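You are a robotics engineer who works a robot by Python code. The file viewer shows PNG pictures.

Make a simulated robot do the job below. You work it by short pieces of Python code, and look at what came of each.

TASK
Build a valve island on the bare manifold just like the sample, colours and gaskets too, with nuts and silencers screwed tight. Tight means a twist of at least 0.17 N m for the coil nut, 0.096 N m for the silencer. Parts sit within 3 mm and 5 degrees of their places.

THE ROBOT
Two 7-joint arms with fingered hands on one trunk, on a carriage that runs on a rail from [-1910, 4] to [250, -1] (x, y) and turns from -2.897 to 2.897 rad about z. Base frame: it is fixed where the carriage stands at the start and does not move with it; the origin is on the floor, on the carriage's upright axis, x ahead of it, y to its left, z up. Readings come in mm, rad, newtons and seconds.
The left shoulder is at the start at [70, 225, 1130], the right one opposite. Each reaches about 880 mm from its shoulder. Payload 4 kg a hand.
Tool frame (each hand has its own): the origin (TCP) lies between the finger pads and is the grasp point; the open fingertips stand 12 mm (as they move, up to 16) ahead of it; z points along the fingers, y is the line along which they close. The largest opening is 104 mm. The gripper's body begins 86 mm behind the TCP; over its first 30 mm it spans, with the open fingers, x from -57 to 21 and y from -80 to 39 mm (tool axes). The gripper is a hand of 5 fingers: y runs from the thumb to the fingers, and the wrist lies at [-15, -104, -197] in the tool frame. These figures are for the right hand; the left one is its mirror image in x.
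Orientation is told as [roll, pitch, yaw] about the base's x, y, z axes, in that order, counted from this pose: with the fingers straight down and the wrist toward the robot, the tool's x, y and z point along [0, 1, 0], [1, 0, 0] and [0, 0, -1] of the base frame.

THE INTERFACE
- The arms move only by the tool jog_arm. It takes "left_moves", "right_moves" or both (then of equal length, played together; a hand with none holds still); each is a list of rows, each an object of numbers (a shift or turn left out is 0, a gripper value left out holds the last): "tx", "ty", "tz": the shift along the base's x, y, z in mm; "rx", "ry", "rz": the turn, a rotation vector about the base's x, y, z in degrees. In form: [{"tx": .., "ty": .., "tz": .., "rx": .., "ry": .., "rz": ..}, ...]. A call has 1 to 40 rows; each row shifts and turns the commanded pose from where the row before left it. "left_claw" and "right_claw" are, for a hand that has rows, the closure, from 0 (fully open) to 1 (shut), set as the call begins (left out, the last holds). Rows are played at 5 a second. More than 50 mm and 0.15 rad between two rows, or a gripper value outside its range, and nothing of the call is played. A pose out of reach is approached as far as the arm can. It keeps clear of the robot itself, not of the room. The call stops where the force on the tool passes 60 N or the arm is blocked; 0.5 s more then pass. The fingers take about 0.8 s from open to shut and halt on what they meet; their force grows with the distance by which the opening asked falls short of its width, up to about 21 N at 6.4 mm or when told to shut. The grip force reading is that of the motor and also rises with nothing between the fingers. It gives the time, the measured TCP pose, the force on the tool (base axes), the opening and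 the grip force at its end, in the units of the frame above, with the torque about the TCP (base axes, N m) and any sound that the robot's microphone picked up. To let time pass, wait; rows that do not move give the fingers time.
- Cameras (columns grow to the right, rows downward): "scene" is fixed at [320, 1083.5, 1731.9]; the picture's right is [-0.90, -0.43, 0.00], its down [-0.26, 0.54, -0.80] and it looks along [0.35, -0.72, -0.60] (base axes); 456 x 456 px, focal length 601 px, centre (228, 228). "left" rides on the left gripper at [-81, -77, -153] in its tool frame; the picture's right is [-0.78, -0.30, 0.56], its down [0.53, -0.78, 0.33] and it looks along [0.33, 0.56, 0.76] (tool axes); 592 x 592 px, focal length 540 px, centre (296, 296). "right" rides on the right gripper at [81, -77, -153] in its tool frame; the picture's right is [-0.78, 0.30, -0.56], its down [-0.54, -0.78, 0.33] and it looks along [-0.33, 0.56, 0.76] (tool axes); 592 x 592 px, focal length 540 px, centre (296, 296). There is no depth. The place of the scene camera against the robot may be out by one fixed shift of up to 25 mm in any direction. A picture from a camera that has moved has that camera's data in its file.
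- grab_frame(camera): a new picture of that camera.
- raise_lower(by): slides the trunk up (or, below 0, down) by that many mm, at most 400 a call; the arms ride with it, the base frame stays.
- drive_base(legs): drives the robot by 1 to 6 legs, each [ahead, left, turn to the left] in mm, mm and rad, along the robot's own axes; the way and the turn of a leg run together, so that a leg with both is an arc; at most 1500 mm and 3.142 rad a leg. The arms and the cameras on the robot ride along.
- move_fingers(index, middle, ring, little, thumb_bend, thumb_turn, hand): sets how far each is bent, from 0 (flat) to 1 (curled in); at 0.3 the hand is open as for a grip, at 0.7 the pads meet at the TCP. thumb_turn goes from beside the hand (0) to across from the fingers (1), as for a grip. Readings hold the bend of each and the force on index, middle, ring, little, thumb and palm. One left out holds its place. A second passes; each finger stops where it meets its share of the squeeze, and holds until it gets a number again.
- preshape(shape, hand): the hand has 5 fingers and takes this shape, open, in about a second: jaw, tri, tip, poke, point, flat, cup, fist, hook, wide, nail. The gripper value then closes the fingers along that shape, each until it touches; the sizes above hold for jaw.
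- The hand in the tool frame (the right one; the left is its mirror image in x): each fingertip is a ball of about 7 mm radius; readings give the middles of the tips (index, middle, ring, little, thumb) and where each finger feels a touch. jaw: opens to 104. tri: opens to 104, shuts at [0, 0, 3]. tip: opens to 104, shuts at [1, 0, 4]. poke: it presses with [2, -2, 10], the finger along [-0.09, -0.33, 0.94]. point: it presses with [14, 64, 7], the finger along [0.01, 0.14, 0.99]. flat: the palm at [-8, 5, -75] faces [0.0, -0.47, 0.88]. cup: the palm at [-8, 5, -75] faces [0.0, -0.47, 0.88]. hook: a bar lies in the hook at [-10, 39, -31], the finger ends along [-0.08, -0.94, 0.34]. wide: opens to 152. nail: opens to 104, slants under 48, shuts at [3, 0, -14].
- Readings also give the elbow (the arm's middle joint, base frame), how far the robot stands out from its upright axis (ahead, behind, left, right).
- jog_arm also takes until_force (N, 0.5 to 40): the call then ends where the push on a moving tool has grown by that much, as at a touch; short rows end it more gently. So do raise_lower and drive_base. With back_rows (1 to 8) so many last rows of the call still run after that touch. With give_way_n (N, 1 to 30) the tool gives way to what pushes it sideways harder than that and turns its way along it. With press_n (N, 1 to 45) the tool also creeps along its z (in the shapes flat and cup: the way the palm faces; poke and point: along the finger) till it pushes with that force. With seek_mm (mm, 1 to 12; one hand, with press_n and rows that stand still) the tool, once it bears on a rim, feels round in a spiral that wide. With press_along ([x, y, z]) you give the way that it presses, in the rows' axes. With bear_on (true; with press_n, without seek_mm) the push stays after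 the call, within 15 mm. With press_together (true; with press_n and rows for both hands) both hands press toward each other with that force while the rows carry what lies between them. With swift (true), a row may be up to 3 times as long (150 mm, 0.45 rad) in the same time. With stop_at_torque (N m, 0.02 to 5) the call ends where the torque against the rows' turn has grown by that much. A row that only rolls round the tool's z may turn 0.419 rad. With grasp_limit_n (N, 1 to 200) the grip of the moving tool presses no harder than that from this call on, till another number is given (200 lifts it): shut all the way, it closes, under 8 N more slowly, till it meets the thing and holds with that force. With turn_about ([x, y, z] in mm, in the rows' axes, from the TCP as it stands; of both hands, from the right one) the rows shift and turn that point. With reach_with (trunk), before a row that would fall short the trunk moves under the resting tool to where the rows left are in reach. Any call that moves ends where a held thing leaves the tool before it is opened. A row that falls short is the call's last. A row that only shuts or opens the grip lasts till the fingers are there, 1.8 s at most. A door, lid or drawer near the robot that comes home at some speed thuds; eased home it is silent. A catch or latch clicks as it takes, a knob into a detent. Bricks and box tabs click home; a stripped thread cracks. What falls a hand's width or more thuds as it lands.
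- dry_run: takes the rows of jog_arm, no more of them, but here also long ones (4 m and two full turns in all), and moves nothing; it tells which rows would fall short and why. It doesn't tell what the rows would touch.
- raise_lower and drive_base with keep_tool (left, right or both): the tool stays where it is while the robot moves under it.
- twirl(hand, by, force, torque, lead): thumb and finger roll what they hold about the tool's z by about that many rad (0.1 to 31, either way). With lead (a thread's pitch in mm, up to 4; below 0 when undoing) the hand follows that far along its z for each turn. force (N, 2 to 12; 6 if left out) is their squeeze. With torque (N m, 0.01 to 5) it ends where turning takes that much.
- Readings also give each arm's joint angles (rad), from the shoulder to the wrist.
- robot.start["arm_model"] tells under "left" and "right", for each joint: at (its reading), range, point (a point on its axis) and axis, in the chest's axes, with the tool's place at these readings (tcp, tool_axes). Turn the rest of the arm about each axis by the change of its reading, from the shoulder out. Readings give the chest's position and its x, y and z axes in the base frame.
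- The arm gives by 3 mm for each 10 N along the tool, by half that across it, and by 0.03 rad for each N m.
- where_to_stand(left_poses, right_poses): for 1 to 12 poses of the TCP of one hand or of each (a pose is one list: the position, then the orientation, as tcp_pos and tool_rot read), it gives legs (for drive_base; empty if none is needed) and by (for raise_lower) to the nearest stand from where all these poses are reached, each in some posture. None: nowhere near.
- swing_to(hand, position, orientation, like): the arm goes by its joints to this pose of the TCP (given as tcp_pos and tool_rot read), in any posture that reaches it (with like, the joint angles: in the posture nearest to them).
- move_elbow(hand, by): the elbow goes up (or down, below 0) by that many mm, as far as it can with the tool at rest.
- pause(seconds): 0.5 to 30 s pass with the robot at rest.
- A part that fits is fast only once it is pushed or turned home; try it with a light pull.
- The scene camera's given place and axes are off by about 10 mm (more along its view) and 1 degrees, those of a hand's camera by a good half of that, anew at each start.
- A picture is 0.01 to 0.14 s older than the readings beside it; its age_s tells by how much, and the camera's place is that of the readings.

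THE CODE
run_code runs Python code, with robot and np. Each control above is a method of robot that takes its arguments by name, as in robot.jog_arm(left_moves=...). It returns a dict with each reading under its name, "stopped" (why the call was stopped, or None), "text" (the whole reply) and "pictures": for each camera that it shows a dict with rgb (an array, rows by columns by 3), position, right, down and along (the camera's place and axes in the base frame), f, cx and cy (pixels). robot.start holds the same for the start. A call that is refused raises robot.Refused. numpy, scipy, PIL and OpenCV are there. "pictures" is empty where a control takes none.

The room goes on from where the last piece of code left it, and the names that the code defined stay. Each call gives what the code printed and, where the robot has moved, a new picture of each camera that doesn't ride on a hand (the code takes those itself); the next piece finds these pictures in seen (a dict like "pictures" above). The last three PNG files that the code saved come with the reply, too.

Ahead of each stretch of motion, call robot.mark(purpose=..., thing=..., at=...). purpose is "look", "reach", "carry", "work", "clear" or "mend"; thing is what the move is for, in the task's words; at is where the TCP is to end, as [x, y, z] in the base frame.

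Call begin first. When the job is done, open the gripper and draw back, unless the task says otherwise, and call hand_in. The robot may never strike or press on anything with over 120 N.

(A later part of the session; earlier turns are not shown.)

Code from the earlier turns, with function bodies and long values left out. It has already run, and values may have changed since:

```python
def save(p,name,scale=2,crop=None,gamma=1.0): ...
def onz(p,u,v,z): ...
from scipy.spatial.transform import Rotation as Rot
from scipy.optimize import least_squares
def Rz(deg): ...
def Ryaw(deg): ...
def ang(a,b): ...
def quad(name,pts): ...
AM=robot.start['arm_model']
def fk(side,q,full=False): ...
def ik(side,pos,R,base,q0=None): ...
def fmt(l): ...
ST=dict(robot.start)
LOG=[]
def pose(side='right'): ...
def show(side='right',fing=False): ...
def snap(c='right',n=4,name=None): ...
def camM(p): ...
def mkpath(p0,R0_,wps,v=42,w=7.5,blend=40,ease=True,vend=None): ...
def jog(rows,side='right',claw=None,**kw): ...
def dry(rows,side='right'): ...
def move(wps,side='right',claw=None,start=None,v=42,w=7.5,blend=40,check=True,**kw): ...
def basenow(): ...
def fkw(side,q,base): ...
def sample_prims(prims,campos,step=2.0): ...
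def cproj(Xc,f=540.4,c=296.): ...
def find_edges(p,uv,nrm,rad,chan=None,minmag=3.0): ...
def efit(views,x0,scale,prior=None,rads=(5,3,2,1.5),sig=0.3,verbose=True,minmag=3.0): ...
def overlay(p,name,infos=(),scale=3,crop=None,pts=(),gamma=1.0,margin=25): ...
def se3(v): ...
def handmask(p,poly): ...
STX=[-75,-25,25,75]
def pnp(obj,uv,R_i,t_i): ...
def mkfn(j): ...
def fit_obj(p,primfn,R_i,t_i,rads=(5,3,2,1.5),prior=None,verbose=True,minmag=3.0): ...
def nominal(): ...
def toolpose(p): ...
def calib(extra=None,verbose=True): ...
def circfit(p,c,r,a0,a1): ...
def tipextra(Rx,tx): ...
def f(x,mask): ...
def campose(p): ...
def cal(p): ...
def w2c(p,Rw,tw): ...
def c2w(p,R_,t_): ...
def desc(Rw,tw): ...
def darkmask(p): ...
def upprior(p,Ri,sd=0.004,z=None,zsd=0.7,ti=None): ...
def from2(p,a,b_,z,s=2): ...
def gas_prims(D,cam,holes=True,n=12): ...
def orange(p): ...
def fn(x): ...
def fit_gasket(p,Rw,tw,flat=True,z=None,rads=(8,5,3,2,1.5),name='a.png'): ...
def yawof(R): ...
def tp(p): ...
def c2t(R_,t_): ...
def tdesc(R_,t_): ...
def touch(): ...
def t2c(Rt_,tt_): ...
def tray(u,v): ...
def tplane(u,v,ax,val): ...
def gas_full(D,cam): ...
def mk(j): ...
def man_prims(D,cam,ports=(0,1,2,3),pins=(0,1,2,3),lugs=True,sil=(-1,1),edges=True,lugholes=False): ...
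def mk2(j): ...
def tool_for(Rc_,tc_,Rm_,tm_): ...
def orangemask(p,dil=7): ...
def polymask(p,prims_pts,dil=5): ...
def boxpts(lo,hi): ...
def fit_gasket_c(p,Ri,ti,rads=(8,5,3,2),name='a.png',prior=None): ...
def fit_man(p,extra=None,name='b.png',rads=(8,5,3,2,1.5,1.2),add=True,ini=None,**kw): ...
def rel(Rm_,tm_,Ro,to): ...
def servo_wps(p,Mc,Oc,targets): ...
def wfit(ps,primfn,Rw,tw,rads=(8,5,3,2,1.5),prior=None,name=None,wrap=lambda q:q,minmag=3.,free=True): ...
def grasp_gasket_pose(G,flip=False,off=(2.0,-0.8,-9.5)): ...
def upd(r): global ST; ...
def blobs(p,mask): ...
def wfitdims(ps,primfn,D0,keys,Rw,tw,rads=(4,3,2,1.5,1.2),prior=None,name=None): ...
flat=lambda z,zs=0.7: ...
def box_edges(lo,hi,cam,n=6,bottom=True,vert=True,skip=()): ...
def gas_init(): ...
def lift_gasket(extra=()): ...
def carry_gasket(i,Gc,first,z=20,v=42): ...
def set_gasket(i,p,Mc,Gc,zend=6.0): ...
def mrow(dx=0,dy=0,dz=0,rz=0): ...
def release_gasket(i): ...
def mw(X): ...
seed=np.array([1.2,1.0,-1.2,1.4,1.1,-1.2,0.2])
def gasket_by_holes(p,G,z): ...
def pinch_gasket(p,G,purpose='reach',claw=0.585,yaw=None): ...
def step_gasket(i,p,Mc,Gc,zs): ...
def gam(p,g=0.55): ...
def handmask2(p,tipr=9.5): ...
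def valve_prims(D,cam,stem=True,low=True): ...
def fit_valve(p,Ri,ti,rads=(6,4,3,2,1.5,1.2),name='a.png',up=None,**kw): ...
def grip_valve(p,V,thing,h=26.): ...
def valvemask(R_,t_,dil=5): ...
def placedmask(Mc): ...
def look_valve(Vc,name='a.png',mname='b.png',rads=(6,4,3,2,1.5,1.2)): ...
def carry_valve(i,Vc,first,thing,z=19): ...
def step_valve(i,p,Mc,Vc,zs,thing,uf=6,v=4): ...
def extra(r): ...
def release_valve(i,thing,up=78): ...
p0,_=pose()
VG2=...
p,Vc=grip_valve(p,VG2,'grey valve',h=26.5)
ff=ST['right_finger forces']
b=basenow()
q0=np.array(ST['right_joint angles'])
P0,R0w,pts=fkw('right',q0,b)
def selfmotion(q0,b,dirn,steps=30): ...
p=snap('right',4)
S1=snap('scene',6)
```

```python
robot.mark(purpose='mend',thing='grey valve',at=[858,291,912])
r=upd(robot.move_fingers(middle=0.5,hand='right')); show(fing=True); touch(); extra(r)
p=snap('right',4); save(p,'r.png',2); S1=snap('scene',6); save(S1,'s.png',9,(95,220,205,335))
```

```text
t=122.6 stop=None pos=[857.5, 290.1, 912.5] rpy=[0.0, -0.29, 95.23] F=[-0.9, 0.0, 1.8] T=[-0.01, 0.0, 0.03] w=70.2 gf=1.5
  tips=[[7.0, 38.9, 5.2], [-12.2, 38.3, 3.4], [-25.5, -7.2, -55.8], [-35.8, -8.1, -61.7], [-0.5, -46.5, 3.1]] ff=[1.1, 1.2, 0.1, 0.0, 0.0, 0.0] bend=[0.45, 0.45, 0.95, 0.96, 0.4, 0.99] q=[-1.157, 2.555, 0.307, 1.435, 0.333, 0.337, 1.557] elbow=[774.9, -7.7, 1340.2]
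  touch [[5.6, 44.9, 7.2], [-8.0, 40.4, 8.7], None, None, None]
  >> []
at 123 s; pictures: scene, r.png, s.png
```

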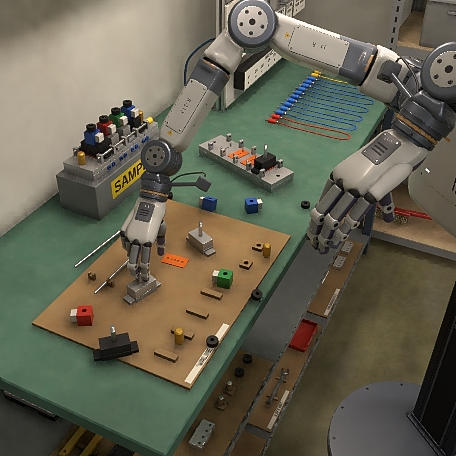

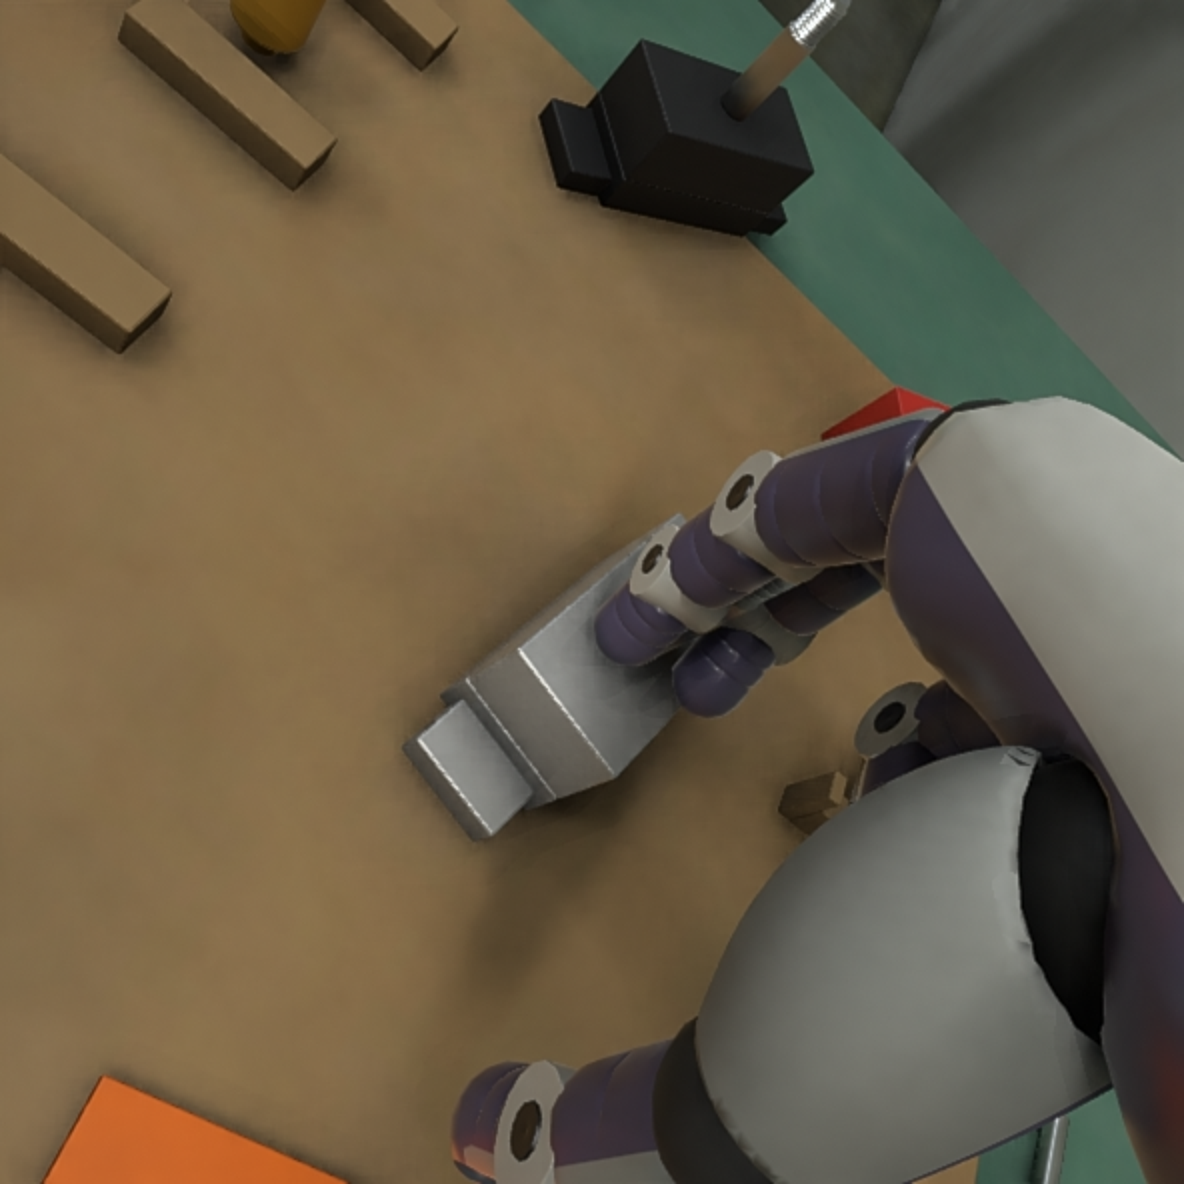

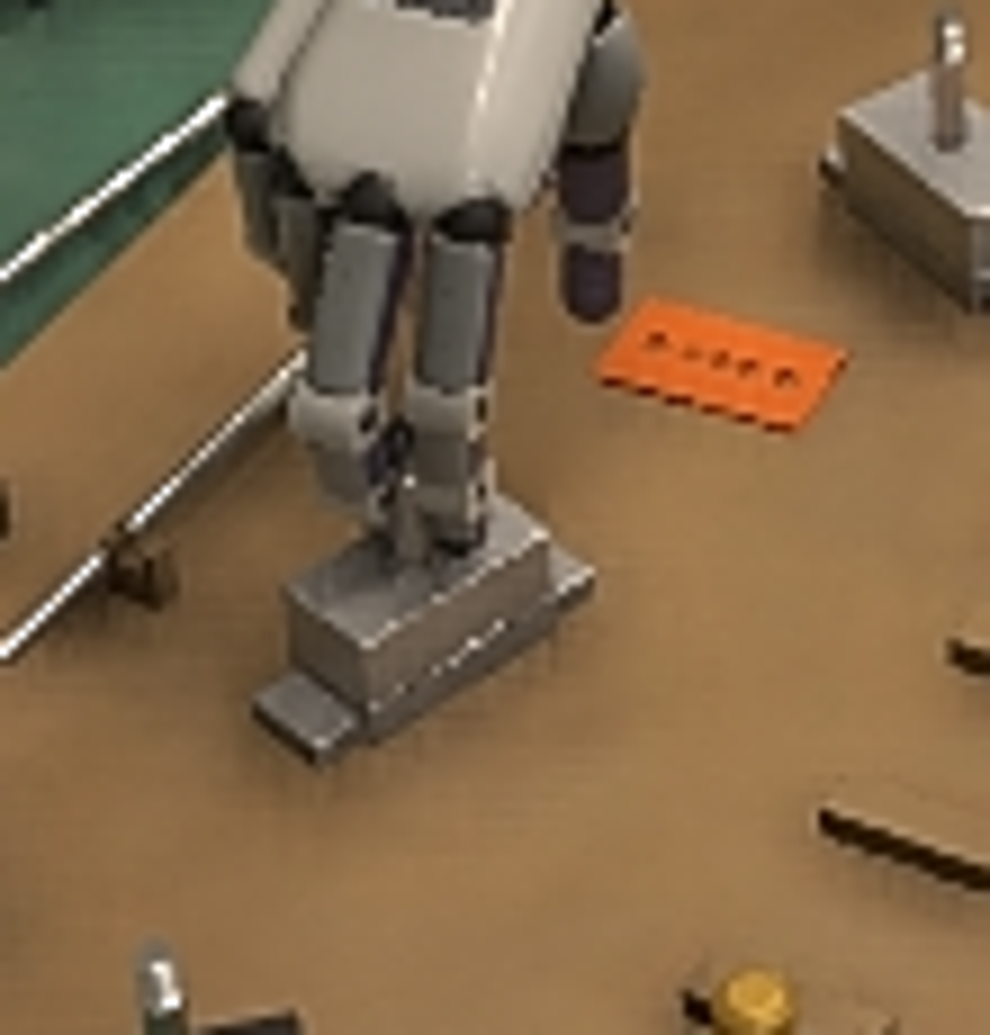

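```python
p['mask']=handmask2(p); q=cal(p)
A,B=onz(q,520/2,649/2,901),onz(q,614/2,774/2,901); y=ang(A,B)[0]+90; c=(A+B)/2+Rz(y)@[27.8,0,-31]; print(A,B,y,c)
Vc=fit_valve(p,*w2c(p,Rz(y),c),up=0.05,stem=False); a,b_=c2t(*Vc); print('stem in tool',b_+a@[0,0,31],b_+a@[0,0,72])
VG2=c2w(p,*Vc)
print('DIP',tplane(653/2,558/2,0,16),'PIP',tplane(740/2,491/2,0,17))
```

```text
[831.53 314.33 901.  ] [858.78 305.38 901.  ] 71.8 [853.84 336.26 870.  ]
  view 47 n 96 / 122 med 0.206 inl 0.8
 valve pos=[853.45, 334.85, 872.02] yaw=71.67 up=[-0.51, -0.52] [0.13 0.05 0.29] [0.1  0.2  0.06]
   tool pos=[-0.38, 44.46, 40.61] xaxis=[-0.399, 0.917, -0.007] zaxis=[0.01, -0.003, -1.0]
stem in tool [-0.08 44.37  9.61] [  0.32  44.25 -31.39]
DIP [ 16.    41.92 -12.33] PIP [ 17.    44.23 -35.66]
at 123 s; pictures: a.png
```

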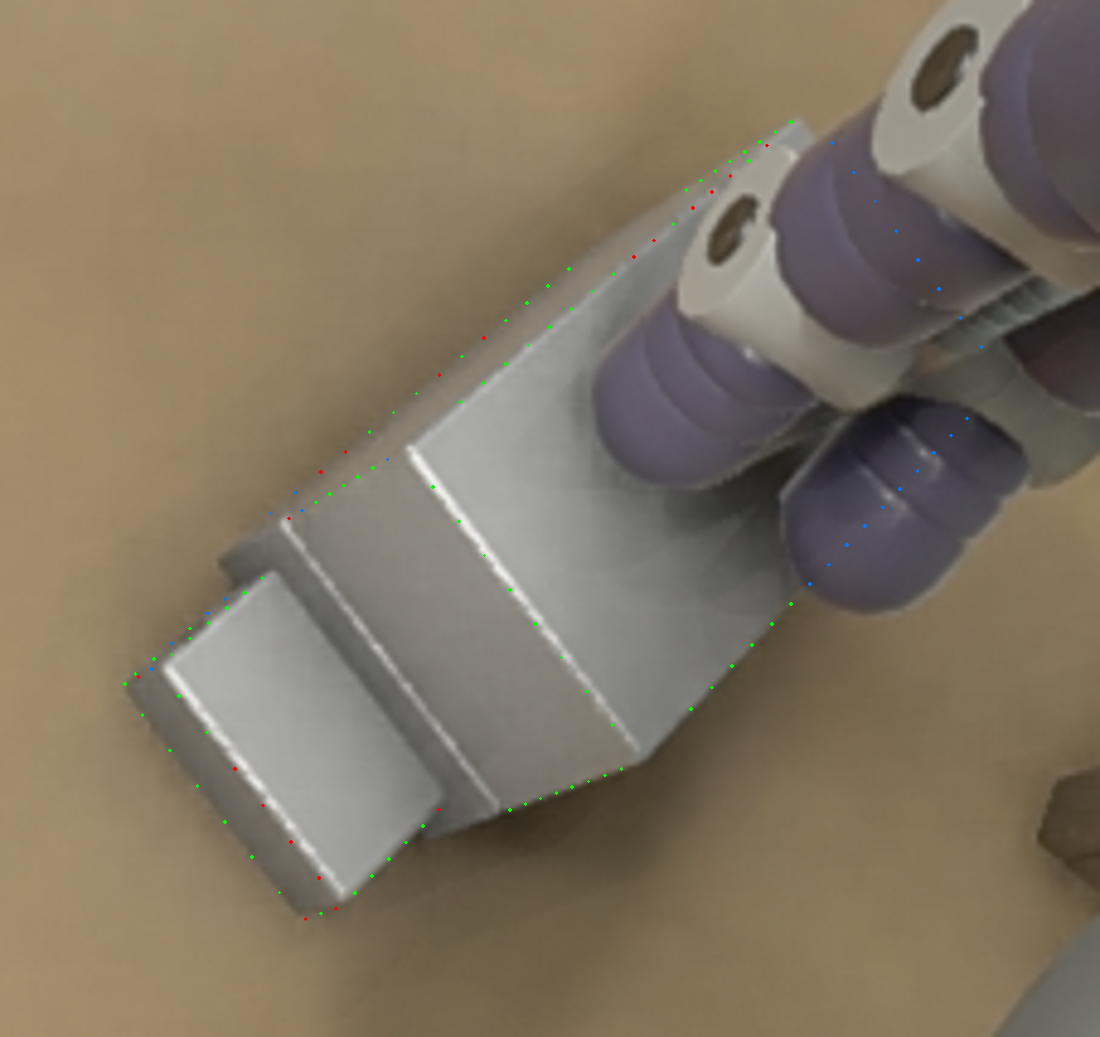

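```python
def ok(r=None):
    t=ST['text']; return (not ST['stopped']) and 'out of reach' not in t
r=jog([{'tz':2},{'tz':2},{'tz':2},{},{}]); show(fing=True); touch(); extra(r)
p=snap('right',4); p['mask']=handmask2(p)
Vc2=fit_valve(p,*Vc,up=0.05,stem=False,rads=(10,8,6,4,3,2,1.5)); a,b_=c2t(*Vc2); print('stem in tool',b_+a@[0,0,31],b_+a@[0,0,72])
```

```text
t=123.7 stop=None pos=[857.2, 289.0, 918.4] rpy=[0.0, -0.17, 95.23] F=[0.1, -0.4, 0.2] T=[-0.03, 0.0, 0.02] w=72.5 gf=0.5
  tips=[[5.7, 41.8, 5.3], [-14.3, 32.4, 3.1], [-25.5, -7.2, -55.8], [-35.8, -8.1, -61.7], [-0.5, -46.5, 3.1]] ff=[0.5, 0.3, 0.0, 0.0, 0.0, 0.0] bend=[0.43, 0.51, 0.95, 0.96, 0.4, 0.99] q=[-1.136, 2.557, 0.293, 1.447, 0.333, 0.34, 1.564] elbow=[771.9, -11.4, 1348.7]
  touch [[1.2, 48.3, -14.4], None, None, None, None]
  >> []
  view 49 n 97 / 122 med 0.494 inl 0.56
 valve pos=[857.13, 336.28, 869.1] yaw=68.43 up=[-2.61, 0.72] [0.18 0.07 0.27] [0.14 0.19 0.09]
   tool pos=[-4.34, 46.66, 48.74] xaxis=[-0.45, 0.893, -0.002] zaxis=[0.044, 0.019, -0.999]
stem in tool [-2.99 47.26 17.78] [ -1.2   48.06 -23.17]
at 124 s; pictures: scene, a.png
```

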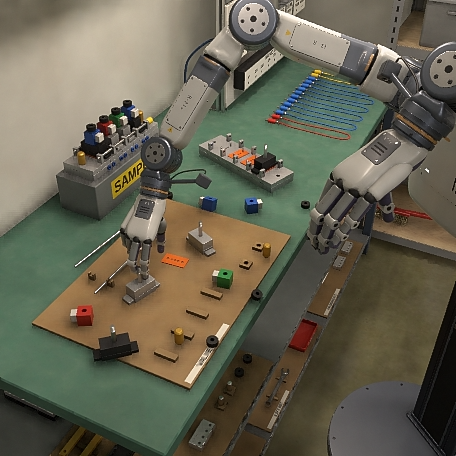

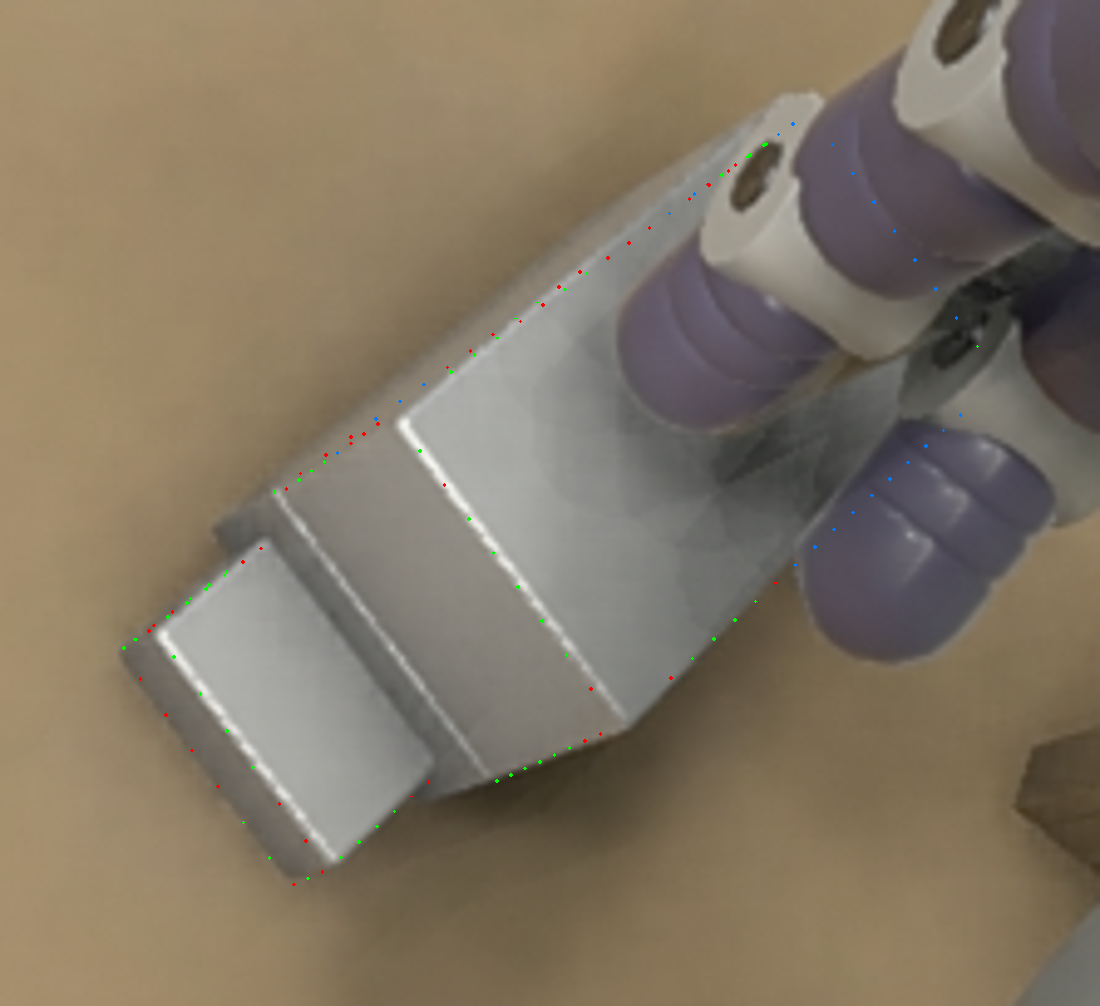

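```python
p0,Rr=pose()
move([(p0+Rr@[1.5,-5,0]+[0,0,6],None),(p0+Rr@[1.5,-7,0]+[0,0,42],None)],v=14,blend=6); show(fing=True); touch()
p=snap('right',4); p['mask']=handmask2(p); save(p,'r.png',2)
Vc=fit_valve(p,*w2c(p,Rz(69.5),[855.5,335.5,870]),up=0.004,rads=(8,6,4,3,2,1.5)); VG2=c2w(p,*Vc)
b=basenow(); q0=np.array(ST['right_joint angles'])
def ikl(pos,R,base,q0,m=0.0):
    bx,h,cz=base; rg=np.array(AM['right']['range']); pp=Rz(-h)@(np.array(pos)-[bx,0,cz]); Rr=Rz(-h)@R
    def f(q):
        a,b_=fk('right',q); return np.r_[a-pp,200*Rot.from_matrix(b_@Rr.T).as_rotvec(),0.3*(q-q0)]
    s=least_squares(f,np.clip(q0,rg[:,0]+m+.002,rg[:,1]-m-.002),bounds=(rg[:,0]+m,rg[:,1]-m)); return s.x,round(np.linalg.norm(s.fun[:6]),1),fkw('right',s.x,base)[2][3]
for dz in(0,-50,-100,-150):
    for z in(896,940,990): print(dz,z,ikl((855.5,335.5,z),Ryaw(70),(b[0],b[1],b[2]+dz),q0))
q1,e,el=ik('right',(855.5,335.5,985),Ryaw(70),b,seed); print(q1,e,el)
for s in np.linspace(0,1,11):
    a,R_,pts=fkw('right',q0+(q1-q0)*s,b); print(round(s,1),a,R_[:,2],pts[3],pts[5])
```

```text
t=125.0 stop=None pos=[857.4, 281.9, 960.5] rpy=[0.0, -0.17, 95.23] F=[-0.6, -0.5, 0.0] T=[0.07, -0.01, -0.02] w=72.7 gf=0.0
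  >> ["right joints allow a turn about the tool's z of: [0.175, -0.524]"]
t=125.0 stop=None pos=[857.4, 281.9, 960.5] rpy=[0.0, -0.17, 95.23] F=[-0.6, -0.5, 0.0] T=[0.07, -0.01, -0.02] w=72.7 gf=0.0
  tips=[[5.7, 41.8, 5.3], [-14.3, 32.4, 3.1], [-25.5, -7.2, -55.8], [-35.8, -8.1, -61.7], [-0.5, -46.5, 3.1]] ff=[0.0, 0.0, 0.1, 0.0, 0.1, 0.0] bend=[0.43, 0.51, 0.95, 0.96, 0.4, 0.99] q=[-1.018, 2.532, 0.271, 1.503, 0.188, 0.372, 1.719] elbow=[766.7, -24.4, 1372.4]
  touch None
  view 50 n 124 / 150 med 0.244 inl 0.8
 valve pos=[854.67, 335.83, 871.55] yaw=71.61 up=[0.07, -0.22] [0.16 0.07 0.29] [0.1  0.15 0.09]
   tool pos=[-1.58, 52.83, 89.38] xaxis=[-0.4, 0.917, 0.001] zaxis=[-0.002, -0.0, -1.0]
0 896 (array([-1.15,  2.57,  0.4 ,  1.58,  0.91, -0.12,  1.33]), np.float64(26.7), array([ 772.3 ,   -1.55, 1343.96]))
0 940 (array([-1.15,  2.55,  0.51,  1.52,  1.62, -0.22,  0.6 ]), np.float64(0.0), array([ 773.28,   -5.08, 1344.06]))
0 990 (array([-1.14,  2.42,  0.71,  1.56,  1.62, -0.44,  0.49]), np.float64(0.0), array([ 782.77,  -44.57, 1340.62]))
-50 896 (array([-1.15,  2.53,  0.54,  1.52,  1.61, -0.25,  0.59]), np.float64(0.0), array([ 775.47,  -11.75, 1292.79]))
-50 940 (array([-1.14,  2.42,  0.71,  1.56,  1.62, -0.44,  0.49]), np.float64(0.0), array([ 782.77,  -44.57, 1290.62]))
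-50 990 (array([-0.9 ,  2.57,  0.4 ,  1.54, -0.69,  0.3 ,  3.  ]), np.float64(13.9), array([ 750.52,  -27.25, 1358.4 ]))
-100 896 (array([-1.13,  2.41,  0.72,  1.56,  1.63, -0.45,  0.48]), np.float64(0.0), array([ 782.76,  -47.14, 1241.89]))
-100 940 (array([-0.9 ,  2.57,  0.4 ,  1.54, -0.69,  0.3 ,  3.  ]), np.float64(13.9), array([ 750.52,  -27.25, 1308.4 ]))
-100 990 (array([-0.8 ,  2.57,  0.4 ,  1.53, -0.66,  0.4 ,  3.  ]), np.float64(13.2), array([ 739.41,  -40.12, 1330.66]))
-150 896 (array([-0.89,  2.57,  0.4 ,  1.54, -0.69,  0.31,  3.  ]), np.float64(13.8), array([ 749.18,  -28.82, 1261.35]))
-150 940 (array([-0.8 ,  2.57,  0.4 ,  1.53, -0.66,  0.4 ,  3.  ]), np.float64(13.2), array([ 739.41,  -40.12, 1280.66]))
-150 990 (array([-0.72,  2.57,  0.43,  1.5 , -0.65,  0.51,  3.  ]), np.float64(12.9), array([ 729.09,  -51.69, 1297.84]))
[ 1.16  0.86 -1.15  1.55  1.12 -1.05  0.31] 0.0004368446083517903 [ 789.32  -84.18 1156.63]
0.0 [858.02 283.63 960.69] [ 0.  0. -1.] [ 766.96  -25.77 1374.66] [ 881.96  180.2  1157.53]
0.1 [ 974.66  225.42 1034.7 ] [ 0.22  0.12 -0.97] [ 762.67 -102.19 1399.  ] [ 930.95   97.16 1212.62]
0.2 [1056.51  142.24 1086.59] [ 0.39  0.15 -0.91] [ 751.62 -175.37 1398.39] [ 956.41   13.34 1239.49]
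0.3 [1103.52   56.79 1101.73] [ 0.48  0.12 -0.87] [ 739.2  -237.1  1374.18] [ 965.2   -56.29 1236.25]
0.4 [1120.76   -5.9  1078.78] [ 0.49  0.08 -0.87] [ 730.14 -280.33 1331.4 ] [ 964.29  -98.87 1208.73]
0.5 [1114.9   -26.7  1029.92] [ 0.43  0.07 -0.9 ] [ 727.77 -300.22 1277.91] [ 958.72 -106.49 1168.69]
0.6 [1091.07    1.26  975.64] [ 0.31  0.08 -0.95] [ 733.36 -294.82 1223.2 ] [ 950.38  -77.8  1130.47]
0.7 [1051.65   70.72  936.45] [ 0.18  0.11 -0.98] [ 745.98 -265.34 1176.88] [ 937.79  -18.04 1107.25]
0.8 [997.5  163.61 925.3 ] [ 0.06  0.11 -0.99] [ 762.66 -215.91 1147.18] [ 917.06   62.3  1107.73]
0.9 [930.45 258.   944.03] [-0.01  0.08 -1.  ] [ 778.86 -152.95 1139.71] [ 883.56  150.04 1134.19]
1.0 [855.5 335.5 985. ] [-0. -0. -1.] [ 789.32  -84.18 1156.63] [ 833.9   232.29 1182.22]
at 125 s; pictures: scene, r.png, a.png
```

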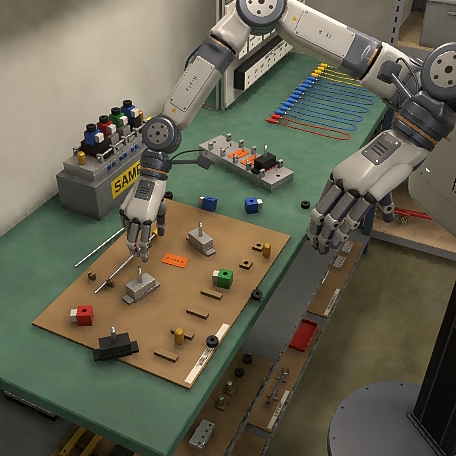

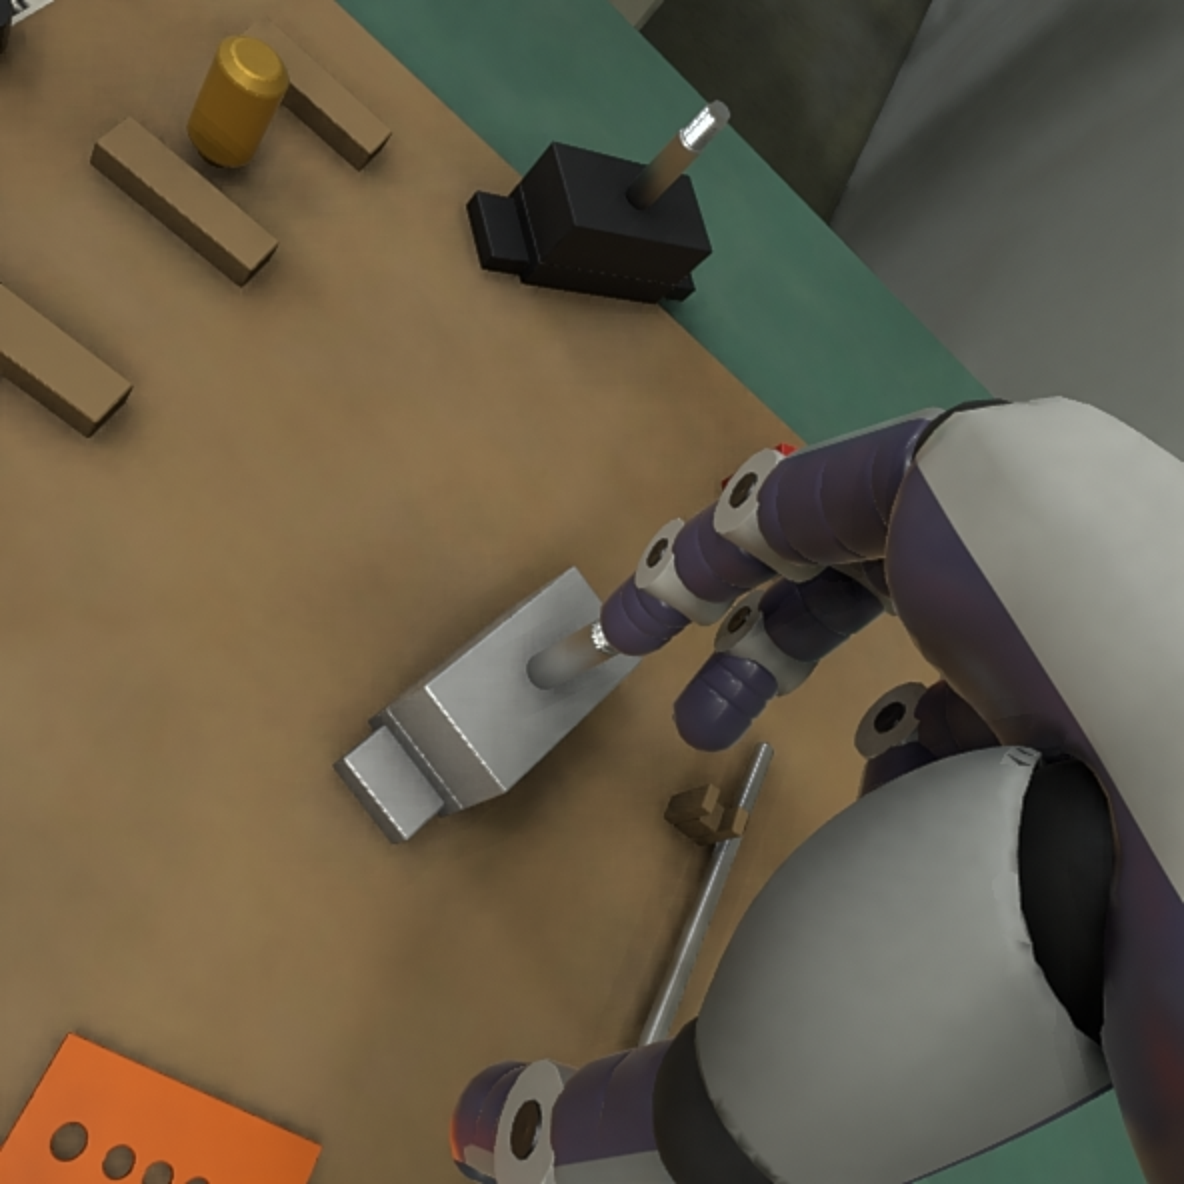

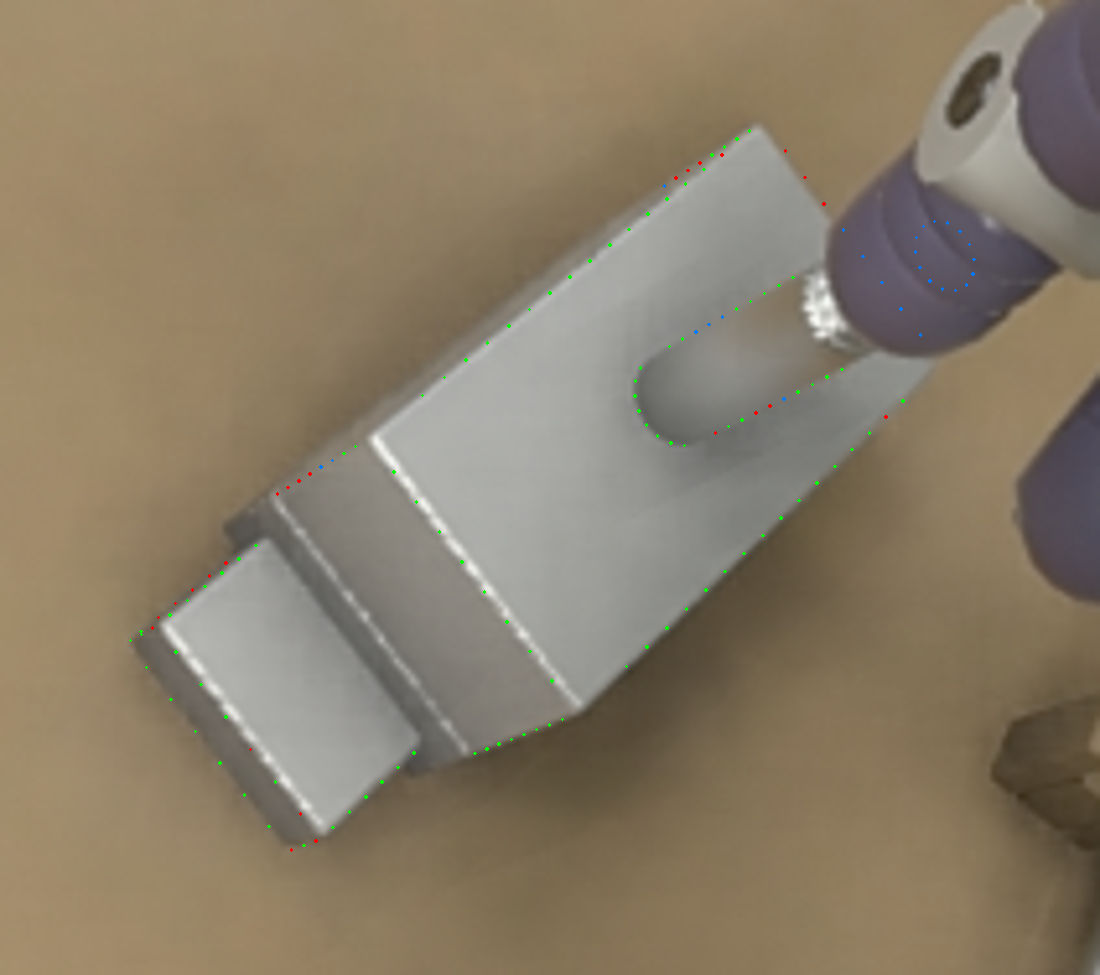

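```python
Rg=Ryaw(71.6); ph=np.r_[VG2[1][:2],960]-Rg@[0,-1.2,0]
w1=[(ph+[0,0,3],Rg),(ph,None)]
print(dry(mkpath(*pose(),w1,v=25))['text'])
pt,Rt=tool_for(*t2c(np.array([[0,1,0],[1,0,0],[0,0,-1.]]),[0,-1.2,26]),Rz(90),(STX[1],0,19))
w2=[((872,220,985),None),((872,-100,990),Rt),(pt+[0,0,50],None),(pt,None),(pt-[0,0,18],None)]
print(dry(mkpath(*pose(),w1+w2))['text'])
```

```text
right hand would fall short: row 5 (row 5: joint 2, 7 at its end (1 is at the shoulder); short by 11.0 mm and 0.07 rad; another posture of the arm reaches the last pose; with reach_with the robot looks for a place from which the rows are in reach)
right fingertips at the last pose, as now bent (base frame): [[861.0, 379.0, 956.0], [877.0, 363.0, 958.0], [875.0, 323.0, 1017.0], [885.0, 318.0, 1023.0], [839.0, 294.0, 958.0]]
right hand would fall short: row 4 (row 4: joint 2, 7 at its end (1 is at the shoulder); short by 6.0 mm and 0.07 rad; another posture of the arm reaches the last pose; with reach_with the robot looks for a place from which the rows are in reach)
right fingertips at the last pose, as now bent (base frame): [[862.0, -183.0, 914.0], [878.0, -199.0, 916.0], [875.0, -240.0, 975.0], [885.0, -244.0, 981.0], [838.0, -268.0, 916.0]]
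at 125 s; pictures: scene
```

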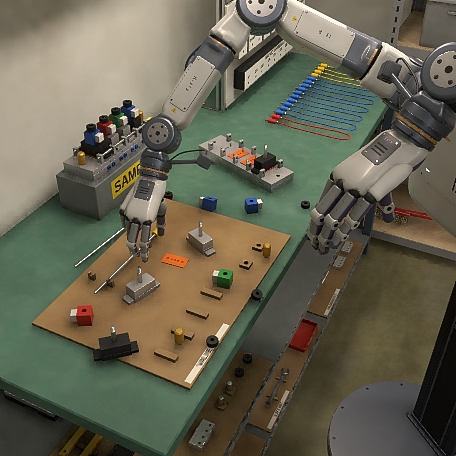

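```python
b=basenow(); q0=np.array(ST['right_joint angles'])
HANDPTS=np.array([[0,0,12],[0,62,12],[0,-62,12],[-55,45,-60],[22,45,-90],[-55,-80,-100],[22,-80,-100],[100,-85,-160],[-15,-104,-197]],float)
def evalswing(q0,q1,b,n=21):
    A=fkw('right',q0,b)[0];B=fkw('right',q1,b)[0]; dev=0;xm=0;zm=1e9;zt=1e9
    for s in np.linspace(0,1,n):
        a,R_,pts=fkw('right',q0+(q1-q0)*s,b); t=np.clip((a-A)@(B-A)/((B-A)@(B-A)),0,1); dev=max(dev,np.linalg.norm(a-A-t*(B-A)))
        H=HANDPTS@R_.T+a; xm=max(xm,H[:,0].max()); zm=min(zm,H[:,2].min()); zt=min(zt,a[2])
    return dev,xm,zm,zt-min(A[2],B[2])
res_=[]
for pos in[(780,40,1000),(760,100,1000),(740,160,1000),(800,120,1020),(720,80,1020),(760,200,1040),(700,150,1040),(820,0,1020),(780,100,1080)]:
    for yaw in(70,90,110):
        for sd_ in([0.3,1.5,-0.6,2.0,1.3,-0.6,0],[0.0,1.4,-0.3,2.0,1.2,-0.8,0.3],[0.8,1.2,-1.0,2.0,1.3,-0.8,0],[-0.4,1.5,0.1,2.0,1.0,-0.8,0.5]):
            q1,e,el=ik('right',pos,Ryaw(yaw),b,np.array(sd_))
            if e<1 and q1[5]<-0.2 and q1[1]<1.55: res_.append((evalswing(q0,q1,b),pos,yaw,q1,el))
res_.sort(key=lambda r:r[0][1])
for r in res_[:14]: print(np.round(r[0]),r[1],r[2],r[3],r[4])
```

```text
[111. 968. 948.   0.] (720, 80, 1020) 90 [-0.5   1.21  0.58  2.38  1.46 -1.19 -0.12] [ 680.22 -330.09 1137.62]
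[103. 969. 948.   0.] (760, 100, 1000) 70 [-0.47  1.33  0.41  2.34  1.17 -1.05  0.34] [ 702.12 -320.55 1169.36]
[114. 984. 948.   0.] (780, 40, 1000) 70 [-0.64  1.08  0.73  2.31  1.28 -1.2   0.03] [ 641.89 -350.15 1114.23]
[133. 988. 948.   0.] (760, 100, 1000) 90 [-0.4   1.34  0.37  2.22  1.48 -1.03 -0.18] [ 706.29 -316.4  1170.48]
[121. 989. 948.   0.] (800, 120, 1020) 70 [-0.29  1.55  0.22  2.19  1.31 -0.9   0.33] [ 730.21 -299.76 1233.65]
[136. 993. 948.   0.] (780, 100, 1080) 70 [-0.27  1.39  0.49  2.28  1.4  -1.23  0.29] [ 717.68 -308.24 1187.24]
[ 148. 1009.  948.    0.] (780, 40, 1000) 90 [-0.55  1.1   0.68  2.19  1.53 -1.26 -0.41] [ 654.54 -339.92 1112.68]
[ 195. 1012.  948.    0.] (700, 150, 1040) 70 [ 0.41  1.26 -0.33  2.46  1.09 -1.32  0.62] [ 744.81 -254.47 1149.87]
[ 162. 1013.  948.    0.] (780, 100, 1080) 90 [-0.2   1.4   0.42  2.16  1.66 -1.21 -0.18] [ 721.63 -304.58 1191.83]
[ 202. 1015.  948.    0.] (700, 150, 1040) 90 [ 0.38  1.32 -0.3   2.36  1.37 -1.16  0.16] [ 742.93 -265.6  1165.41]
[ 205. 1015.  948.    0.] (700, 150, 1040) 70 [ 0.57  1.35 -0.52  2.46  1.11 -1.23  0.67] [ 749.72 -260.82 1181.64]
[ 216. 1019.  948.    0.] (700, 150, 1040) 90 [ 0.56  1.4  -0.52  2.36  1.39 -1.07  0.18] [ 746.43 -270.77 1195.93]
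[ 148. 1021.  948.    0.] (820, 0, 1020) 70 [-0.61  1.02  0.87  2.19  1.4  -1.33 -0.17] [ 630.85 -349.91 1099.48]
[ 210. 1027.  948.    0.] (740, 160, 1000) 70 [ 0.32  1.24 -0.35  2.32  1.03 -1.2   0.5 ] [ 738.66 -257.57 1137.54]
at 125 s; pictures: none, as the robot has not moved
```

```python
robot.mark(purpose='mend',thing='grey valve',at=[760,110,1005])
rows=[{'tz':10},{'tz':20},{'tz':10}]; print(dry(rows)['text'].split('\n')[0])
r=jog(rows,claw=0.28); show(fing=True); extra(r); assert ok()
b=basenow(); q0=np.array(ST['right_joint angles'])
q1,e,el=ik('right',(760,110,1005),Ryaw(70),b,np.array([-0.2,1.1,0.3,2.3,1.1,-1.2,0.3])); print(q1,e,el,evalswing(q0,q1,b))
dev,xm,zm,_=evalswing(q0,q1,b)
if dev<170 and xm<1010 and zm>975:
    r=upd(robot.swing_to(hand='right',position=[760,110,1005],orientation=[0,0,float(np.radians(70))],like=[float(x) for x in q1])); show(fing=True); extra(r)
```

```text
every row is in reach
t=126.1 stop=None pos=[855.5, 283.1, 1000.3] rpy=[0.0, -0.17, 95.23] F=[0.3, 0.6, 0.7] T=[0.0, 0.0, -0.04] w=76.7 gf=0.0
  tips=[[8.3, 44.5, 3.6], [-7.5, 44.9, 4.5], [-25.5, -7.2, -55.8], [-35.8, -8.1, -61.7], [-0.5, -46.5, 3.1]] ff=[0.0, 0.0, 0.0, 0.1, 0.1, 0.1] bend=[0.41, 0.41, 0.95, 0.96, 0.4, 0.99] q=[-0.927, 2.517, 0.276, 1.536, 0.04, 0.408, 1.881] elbow=[762.0, -43.7, 1395.5]
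  >> []
[-0.17  1.17  0.23  2.33  1.13 -1.25  0.28] 0.00038148953796039405 [ 697.57 -298.56 1113.4 ] (np.float64(151.9587358971392), np.float64(997.6195539426715), np.float64(987.3322401564676), np.float64(0.0))
t=129.4 stop=None pos=[759.0, 109.7, 1004.7] rpy=[-0.06, -0.11, 70.02] F=[-0.2, -0.2, 0.0] T=[0.03, 0.01, -0.01] w=76.7 gf=0.1
  tips=[[8.3, 44.5, 3.6], [-7.5, 44.9, 4.5], [-25.5, -7.2, -55.8], [-35.8, -8.1, -61.7], [-0.5, -46.5, 3.1]] ff=[0.1, 0.1, 0.1, 0.1, 0.0, 0.0] bend=[0.41, 0.41, 0.95, 0.96, 0.4, 0.99] q=[-0.168, 1.171, 0.223, 2.328, 1.126, -1.244, 0.284] elbow=[698.0, -298.6, 1113.9]
  >> []
at 129 s; pictures: scene
```

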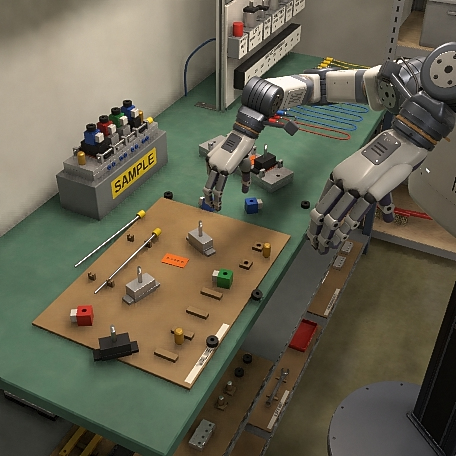

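```python
def move(wps,side='right',claw=None,start=None,v=42,w=7.5,blend=40,**kw):
    p0,Rr=pose(side) if start is None else start
    rows=mkpath(p0,Rr,wps,v,w,blend); assert len(rows)<=40,len(rows)
    d=dry(rows,side)['text'].split('\n')[0]
    if not d.startswith('every'): raise RuntimeError('dry run: '+d)
    r=jog(rows,side,claw,**kw); show(side)
    print('   q',ST[side+'_joint angles'],'elbow',ST[side+'_elbow'],'miss',pose(side)[0]-np.array(wps[-1][0]))
    ex=[l for l in r['text'].split('\n') if not l.startswith(('left_','right_','t:','trunk','robot x','stands','chest','right joints','left joints'))]
    if ex: print('  >>',ex)
    if 'out of reach' in r['text']: raise RuntimeError('fell short')
    return r
robot.mark(purpose='mend',thing='grey valve',at=[855,336,932])
move([((850,325,992),Ryaw(71.6)),((854.7,336.5,975),None),((854.7,336.5,932),None)])
p=snap('right',4); p['mask']=handmask2(p)
Vc=fit_valve(p,*w2c(p,*VG2),up=0.004,rads=(8,6,4,3,2,1.5,1.2)); VG2=c2w(p,*Vc)
assert abs(VG2[1][2]-870)<2.5
p,Vc=grip_valve(p,VG2,'grey valve',h=26.5)
```

```text
t=131.7 stop=None pos=[856.6, 336.6, 933.4] rpy=[0.17, 0.17, 71.51] F=[-0.5, 0.6, 0.5] T=[0.01, -0.02, -0.01] w=76.7 gf=0.1
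   q [0.744, 0.609, -0.552, 1.487, 0.829, -1.237, 0.03] elbow [735.8, -58.3, 1048.1] miss [1.9 0.1 1.4]
  view 51 n 151 / 164 med 0.211 inl 0.85
 valve pos=[855.33, 336.55, 870.2] yaw=71.57 up=[0.12, 0.04] [0.04 0.05 0.15] [0.05 0.06 0.06]
   tool pos=[1.86, -0.27, 63.78] xaxis=[0.001, 1.0, -0.002] zaxis=[0.001, -0.002, -1.0]
t=132.7 stop=None pos=[853.8, 339.5, 897.3] rpy=[0.17, 0.11, 71.39] F=[0.7, 0.7, -0.4] T=[-0.01, -0.02, 0.04] w=76.7 gf=0.1
   q [0.696, 0.588, -0.565, 1.447, 0.801, -1.162, 0.014] elbow [727.8, -59.9, 1035.1] miss [-1.91  1.82  0.6 ]
t=134.9 stop=None pos=[853.8, 339.4, 897.2] rpy=[0.17, 0.11, 71.39] F=[0.1, 0.9, -0.4] T=[0.04, 0.0, 0.04] w=49.2 gf=15.0
  tips=[[8.1, 30.2, 4.8], [-9.0, 30.1, 4.5], [-25.6, -7.1, -62.1], [-35.1, -7.9, -66.9], [0.4, -35.4, 2.4]] ff=[7.0, 7.4, 0.1, 0.1, 14.4, 0.0] bend=[0.52, 0.52, 1.0, 1.0, 0.51, 1.0] q=[0.695, 0.59, -0.565, 1.449, 0.801, -1.161, 0.014] elbow=[727.8, -59.9, 1035.1]
  touch [[7.1, 26.0, 3.9], [-8.6, 26.2, 3.9], None, None, [0.1, -30.2, 3.5]]
  view 52 n 119 / 164 med 0.214 inl 0.88
 valve pos=[854.04, 335.54, 870.65] yaw=71.52 up=[-0.26, -0.05] [0.04 0.07 0.15] [0.07 0.08 0.06]
   tool pos=[-1.21, -3.38, 26.91] xaxis=[0.004, 1.0, -0.004] zaxis=[0.006, -0.005, -1.0]
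at 135 s; pictures: scene, a.png
```

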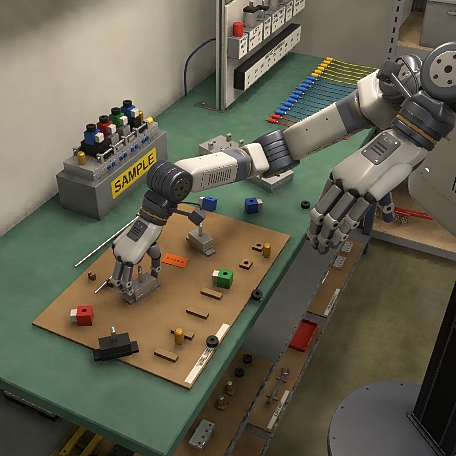

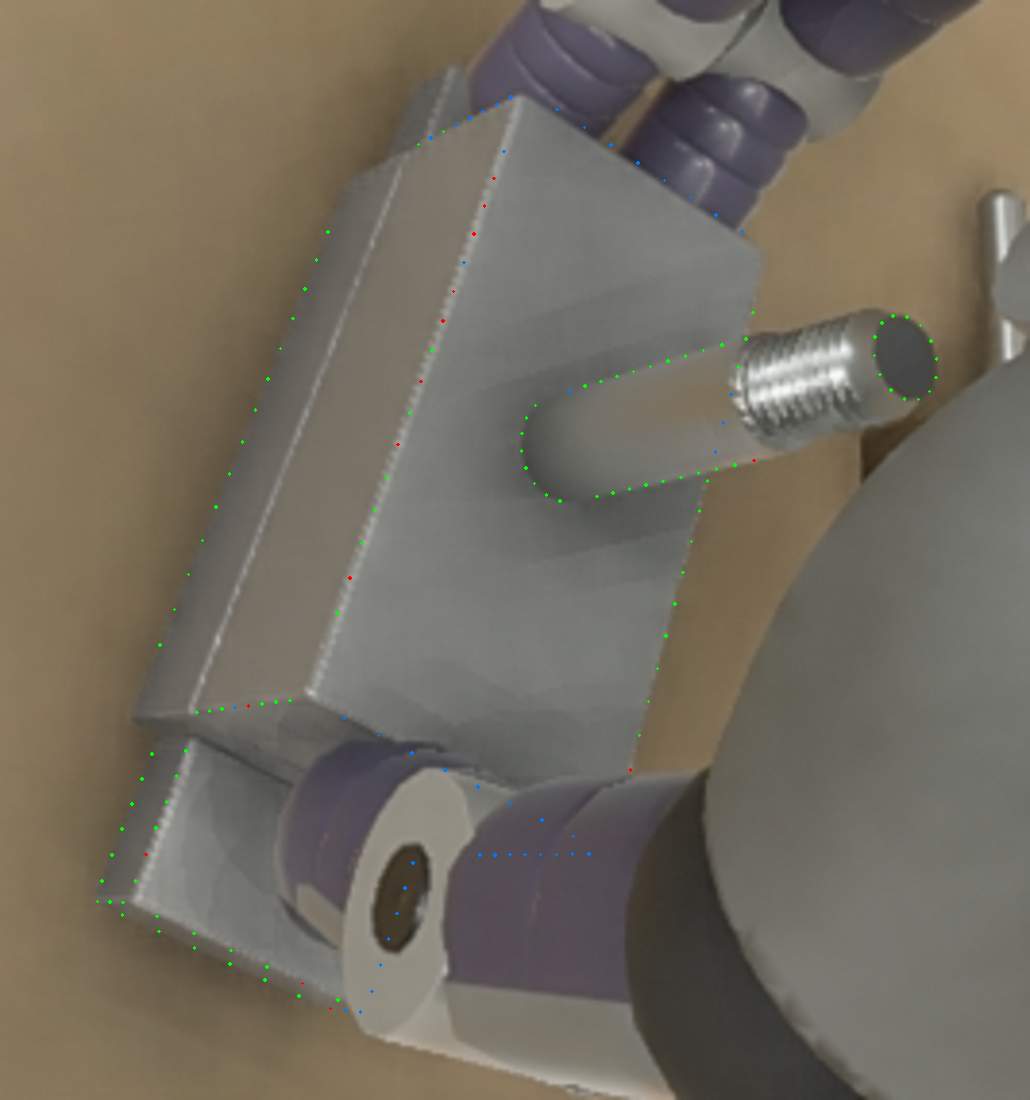

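```python
robot.mark(purpose='carry',thing='grey valve',at=[854,-224,937])
p0,_=pose(); move([(p0+[0,0,60],None),(p0+[-5,-25,95],None)]); assert ok()
r=upd(robot.drive_base(legs=[[0,0,float(np.radians(-22))]])); show(fing=True); print(basenow()); assert ok()
p,Vc,Mc=carry_valve(1,Vc,[((880,-120,992),Ryaw(68))],'grey valve')
```

```text
t=136.2 stop=None pos=[848.9, 314.3, 990.1] rpy=[-0.06, 0.06, 71.91] F=[0.7, 0.0, -1.4] T=[-0.03, -0.01, 0.04] w=48.8 gf=15.0
   q [0.77, 0.675, -0.504, 1.634, 0.883, -1.367, 0.08] elbow [748.1, -72.9, 1063.5] miss [ 0.1 -0.1 -2.1]
t=137.9 stop=None pos=[922.3, 56.1, 992.0] rpy=[0.0, 0.0, 48.99] F=[0.4, -0.5, -0.9] T=[0.02, -0.02, 0.02] w=48.6 gf=15.4
  tips=[[9.2, 30.4, 4.9], [-9.0, 30.1, 4.5], [-24.7, -5.1, -65.9], [-36.8, -5.9, -70.2], [0.4, -35.4, 2.4]] ff=[7.5, 7.0, 0.0, 0.0, 14.5, 0.1] bend=[0.52, 0.52, 1.0, 1.0, 0.51, 1.0] q=[0.77, 0.675, -0.503, 1.632, 0.885, -1.367, 0.08] elbow=[679.9, -261.2, 1063.9]
(243.4, np.float64(26.813593538896356), 1245.0)
10 every row is in reach [ 854.66 -221.99  936.99] [ 0.36  0.26 69.82]
t=140.4 stop=None pos=[856.3, -222.9, 937.8] rpy=[0.29, 0.34, 70.07] F=[0.5, -0.7, -1.7] T=[-0.01, -0.01, 0.02] w=48.5 gf=14.7
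   q [-0.18, 1.141, 0.267, 1.684, 1.614, -1.225, -0.815] elbow [542.7, -452.2, 1109.2] miss [ 1.64 -0.91  0.81]
  touch [[8.2, 24.6, 3.5], [-7.8, 26.4, 3.7], None, None, [-0.4, -30.1, 2.7]]
  view 53 n 117 / 164 med 0.18 inl 0.86
 valve pos=[856.31, -225.92, 910.73] yaw=71.17 up=[0.81, 0.44] [0.04 0.06 0.15] [0.06 0.08 0.07]
   tool pos=[-0.9, -3.66, 27.66] xaxis=[0.021, 1.0, 0.007] zaxis=[-0.004, 0.007, -1.0]
  view 53 n 72 / 503 med 0.173 inl 0.92
 manifold pos=[877.61, -234.28, 891.11] yaw=-20.08 up=[-0.44, -0.03] [0.03 0.05 0.13] [0.09 0.08 0.03]
in manifold pos=[-22.74, 0.6, 19.78] yaw=91.25 up=[1.01, 0.87]
at 140 s; pictures: scene, a.png, b.png
```

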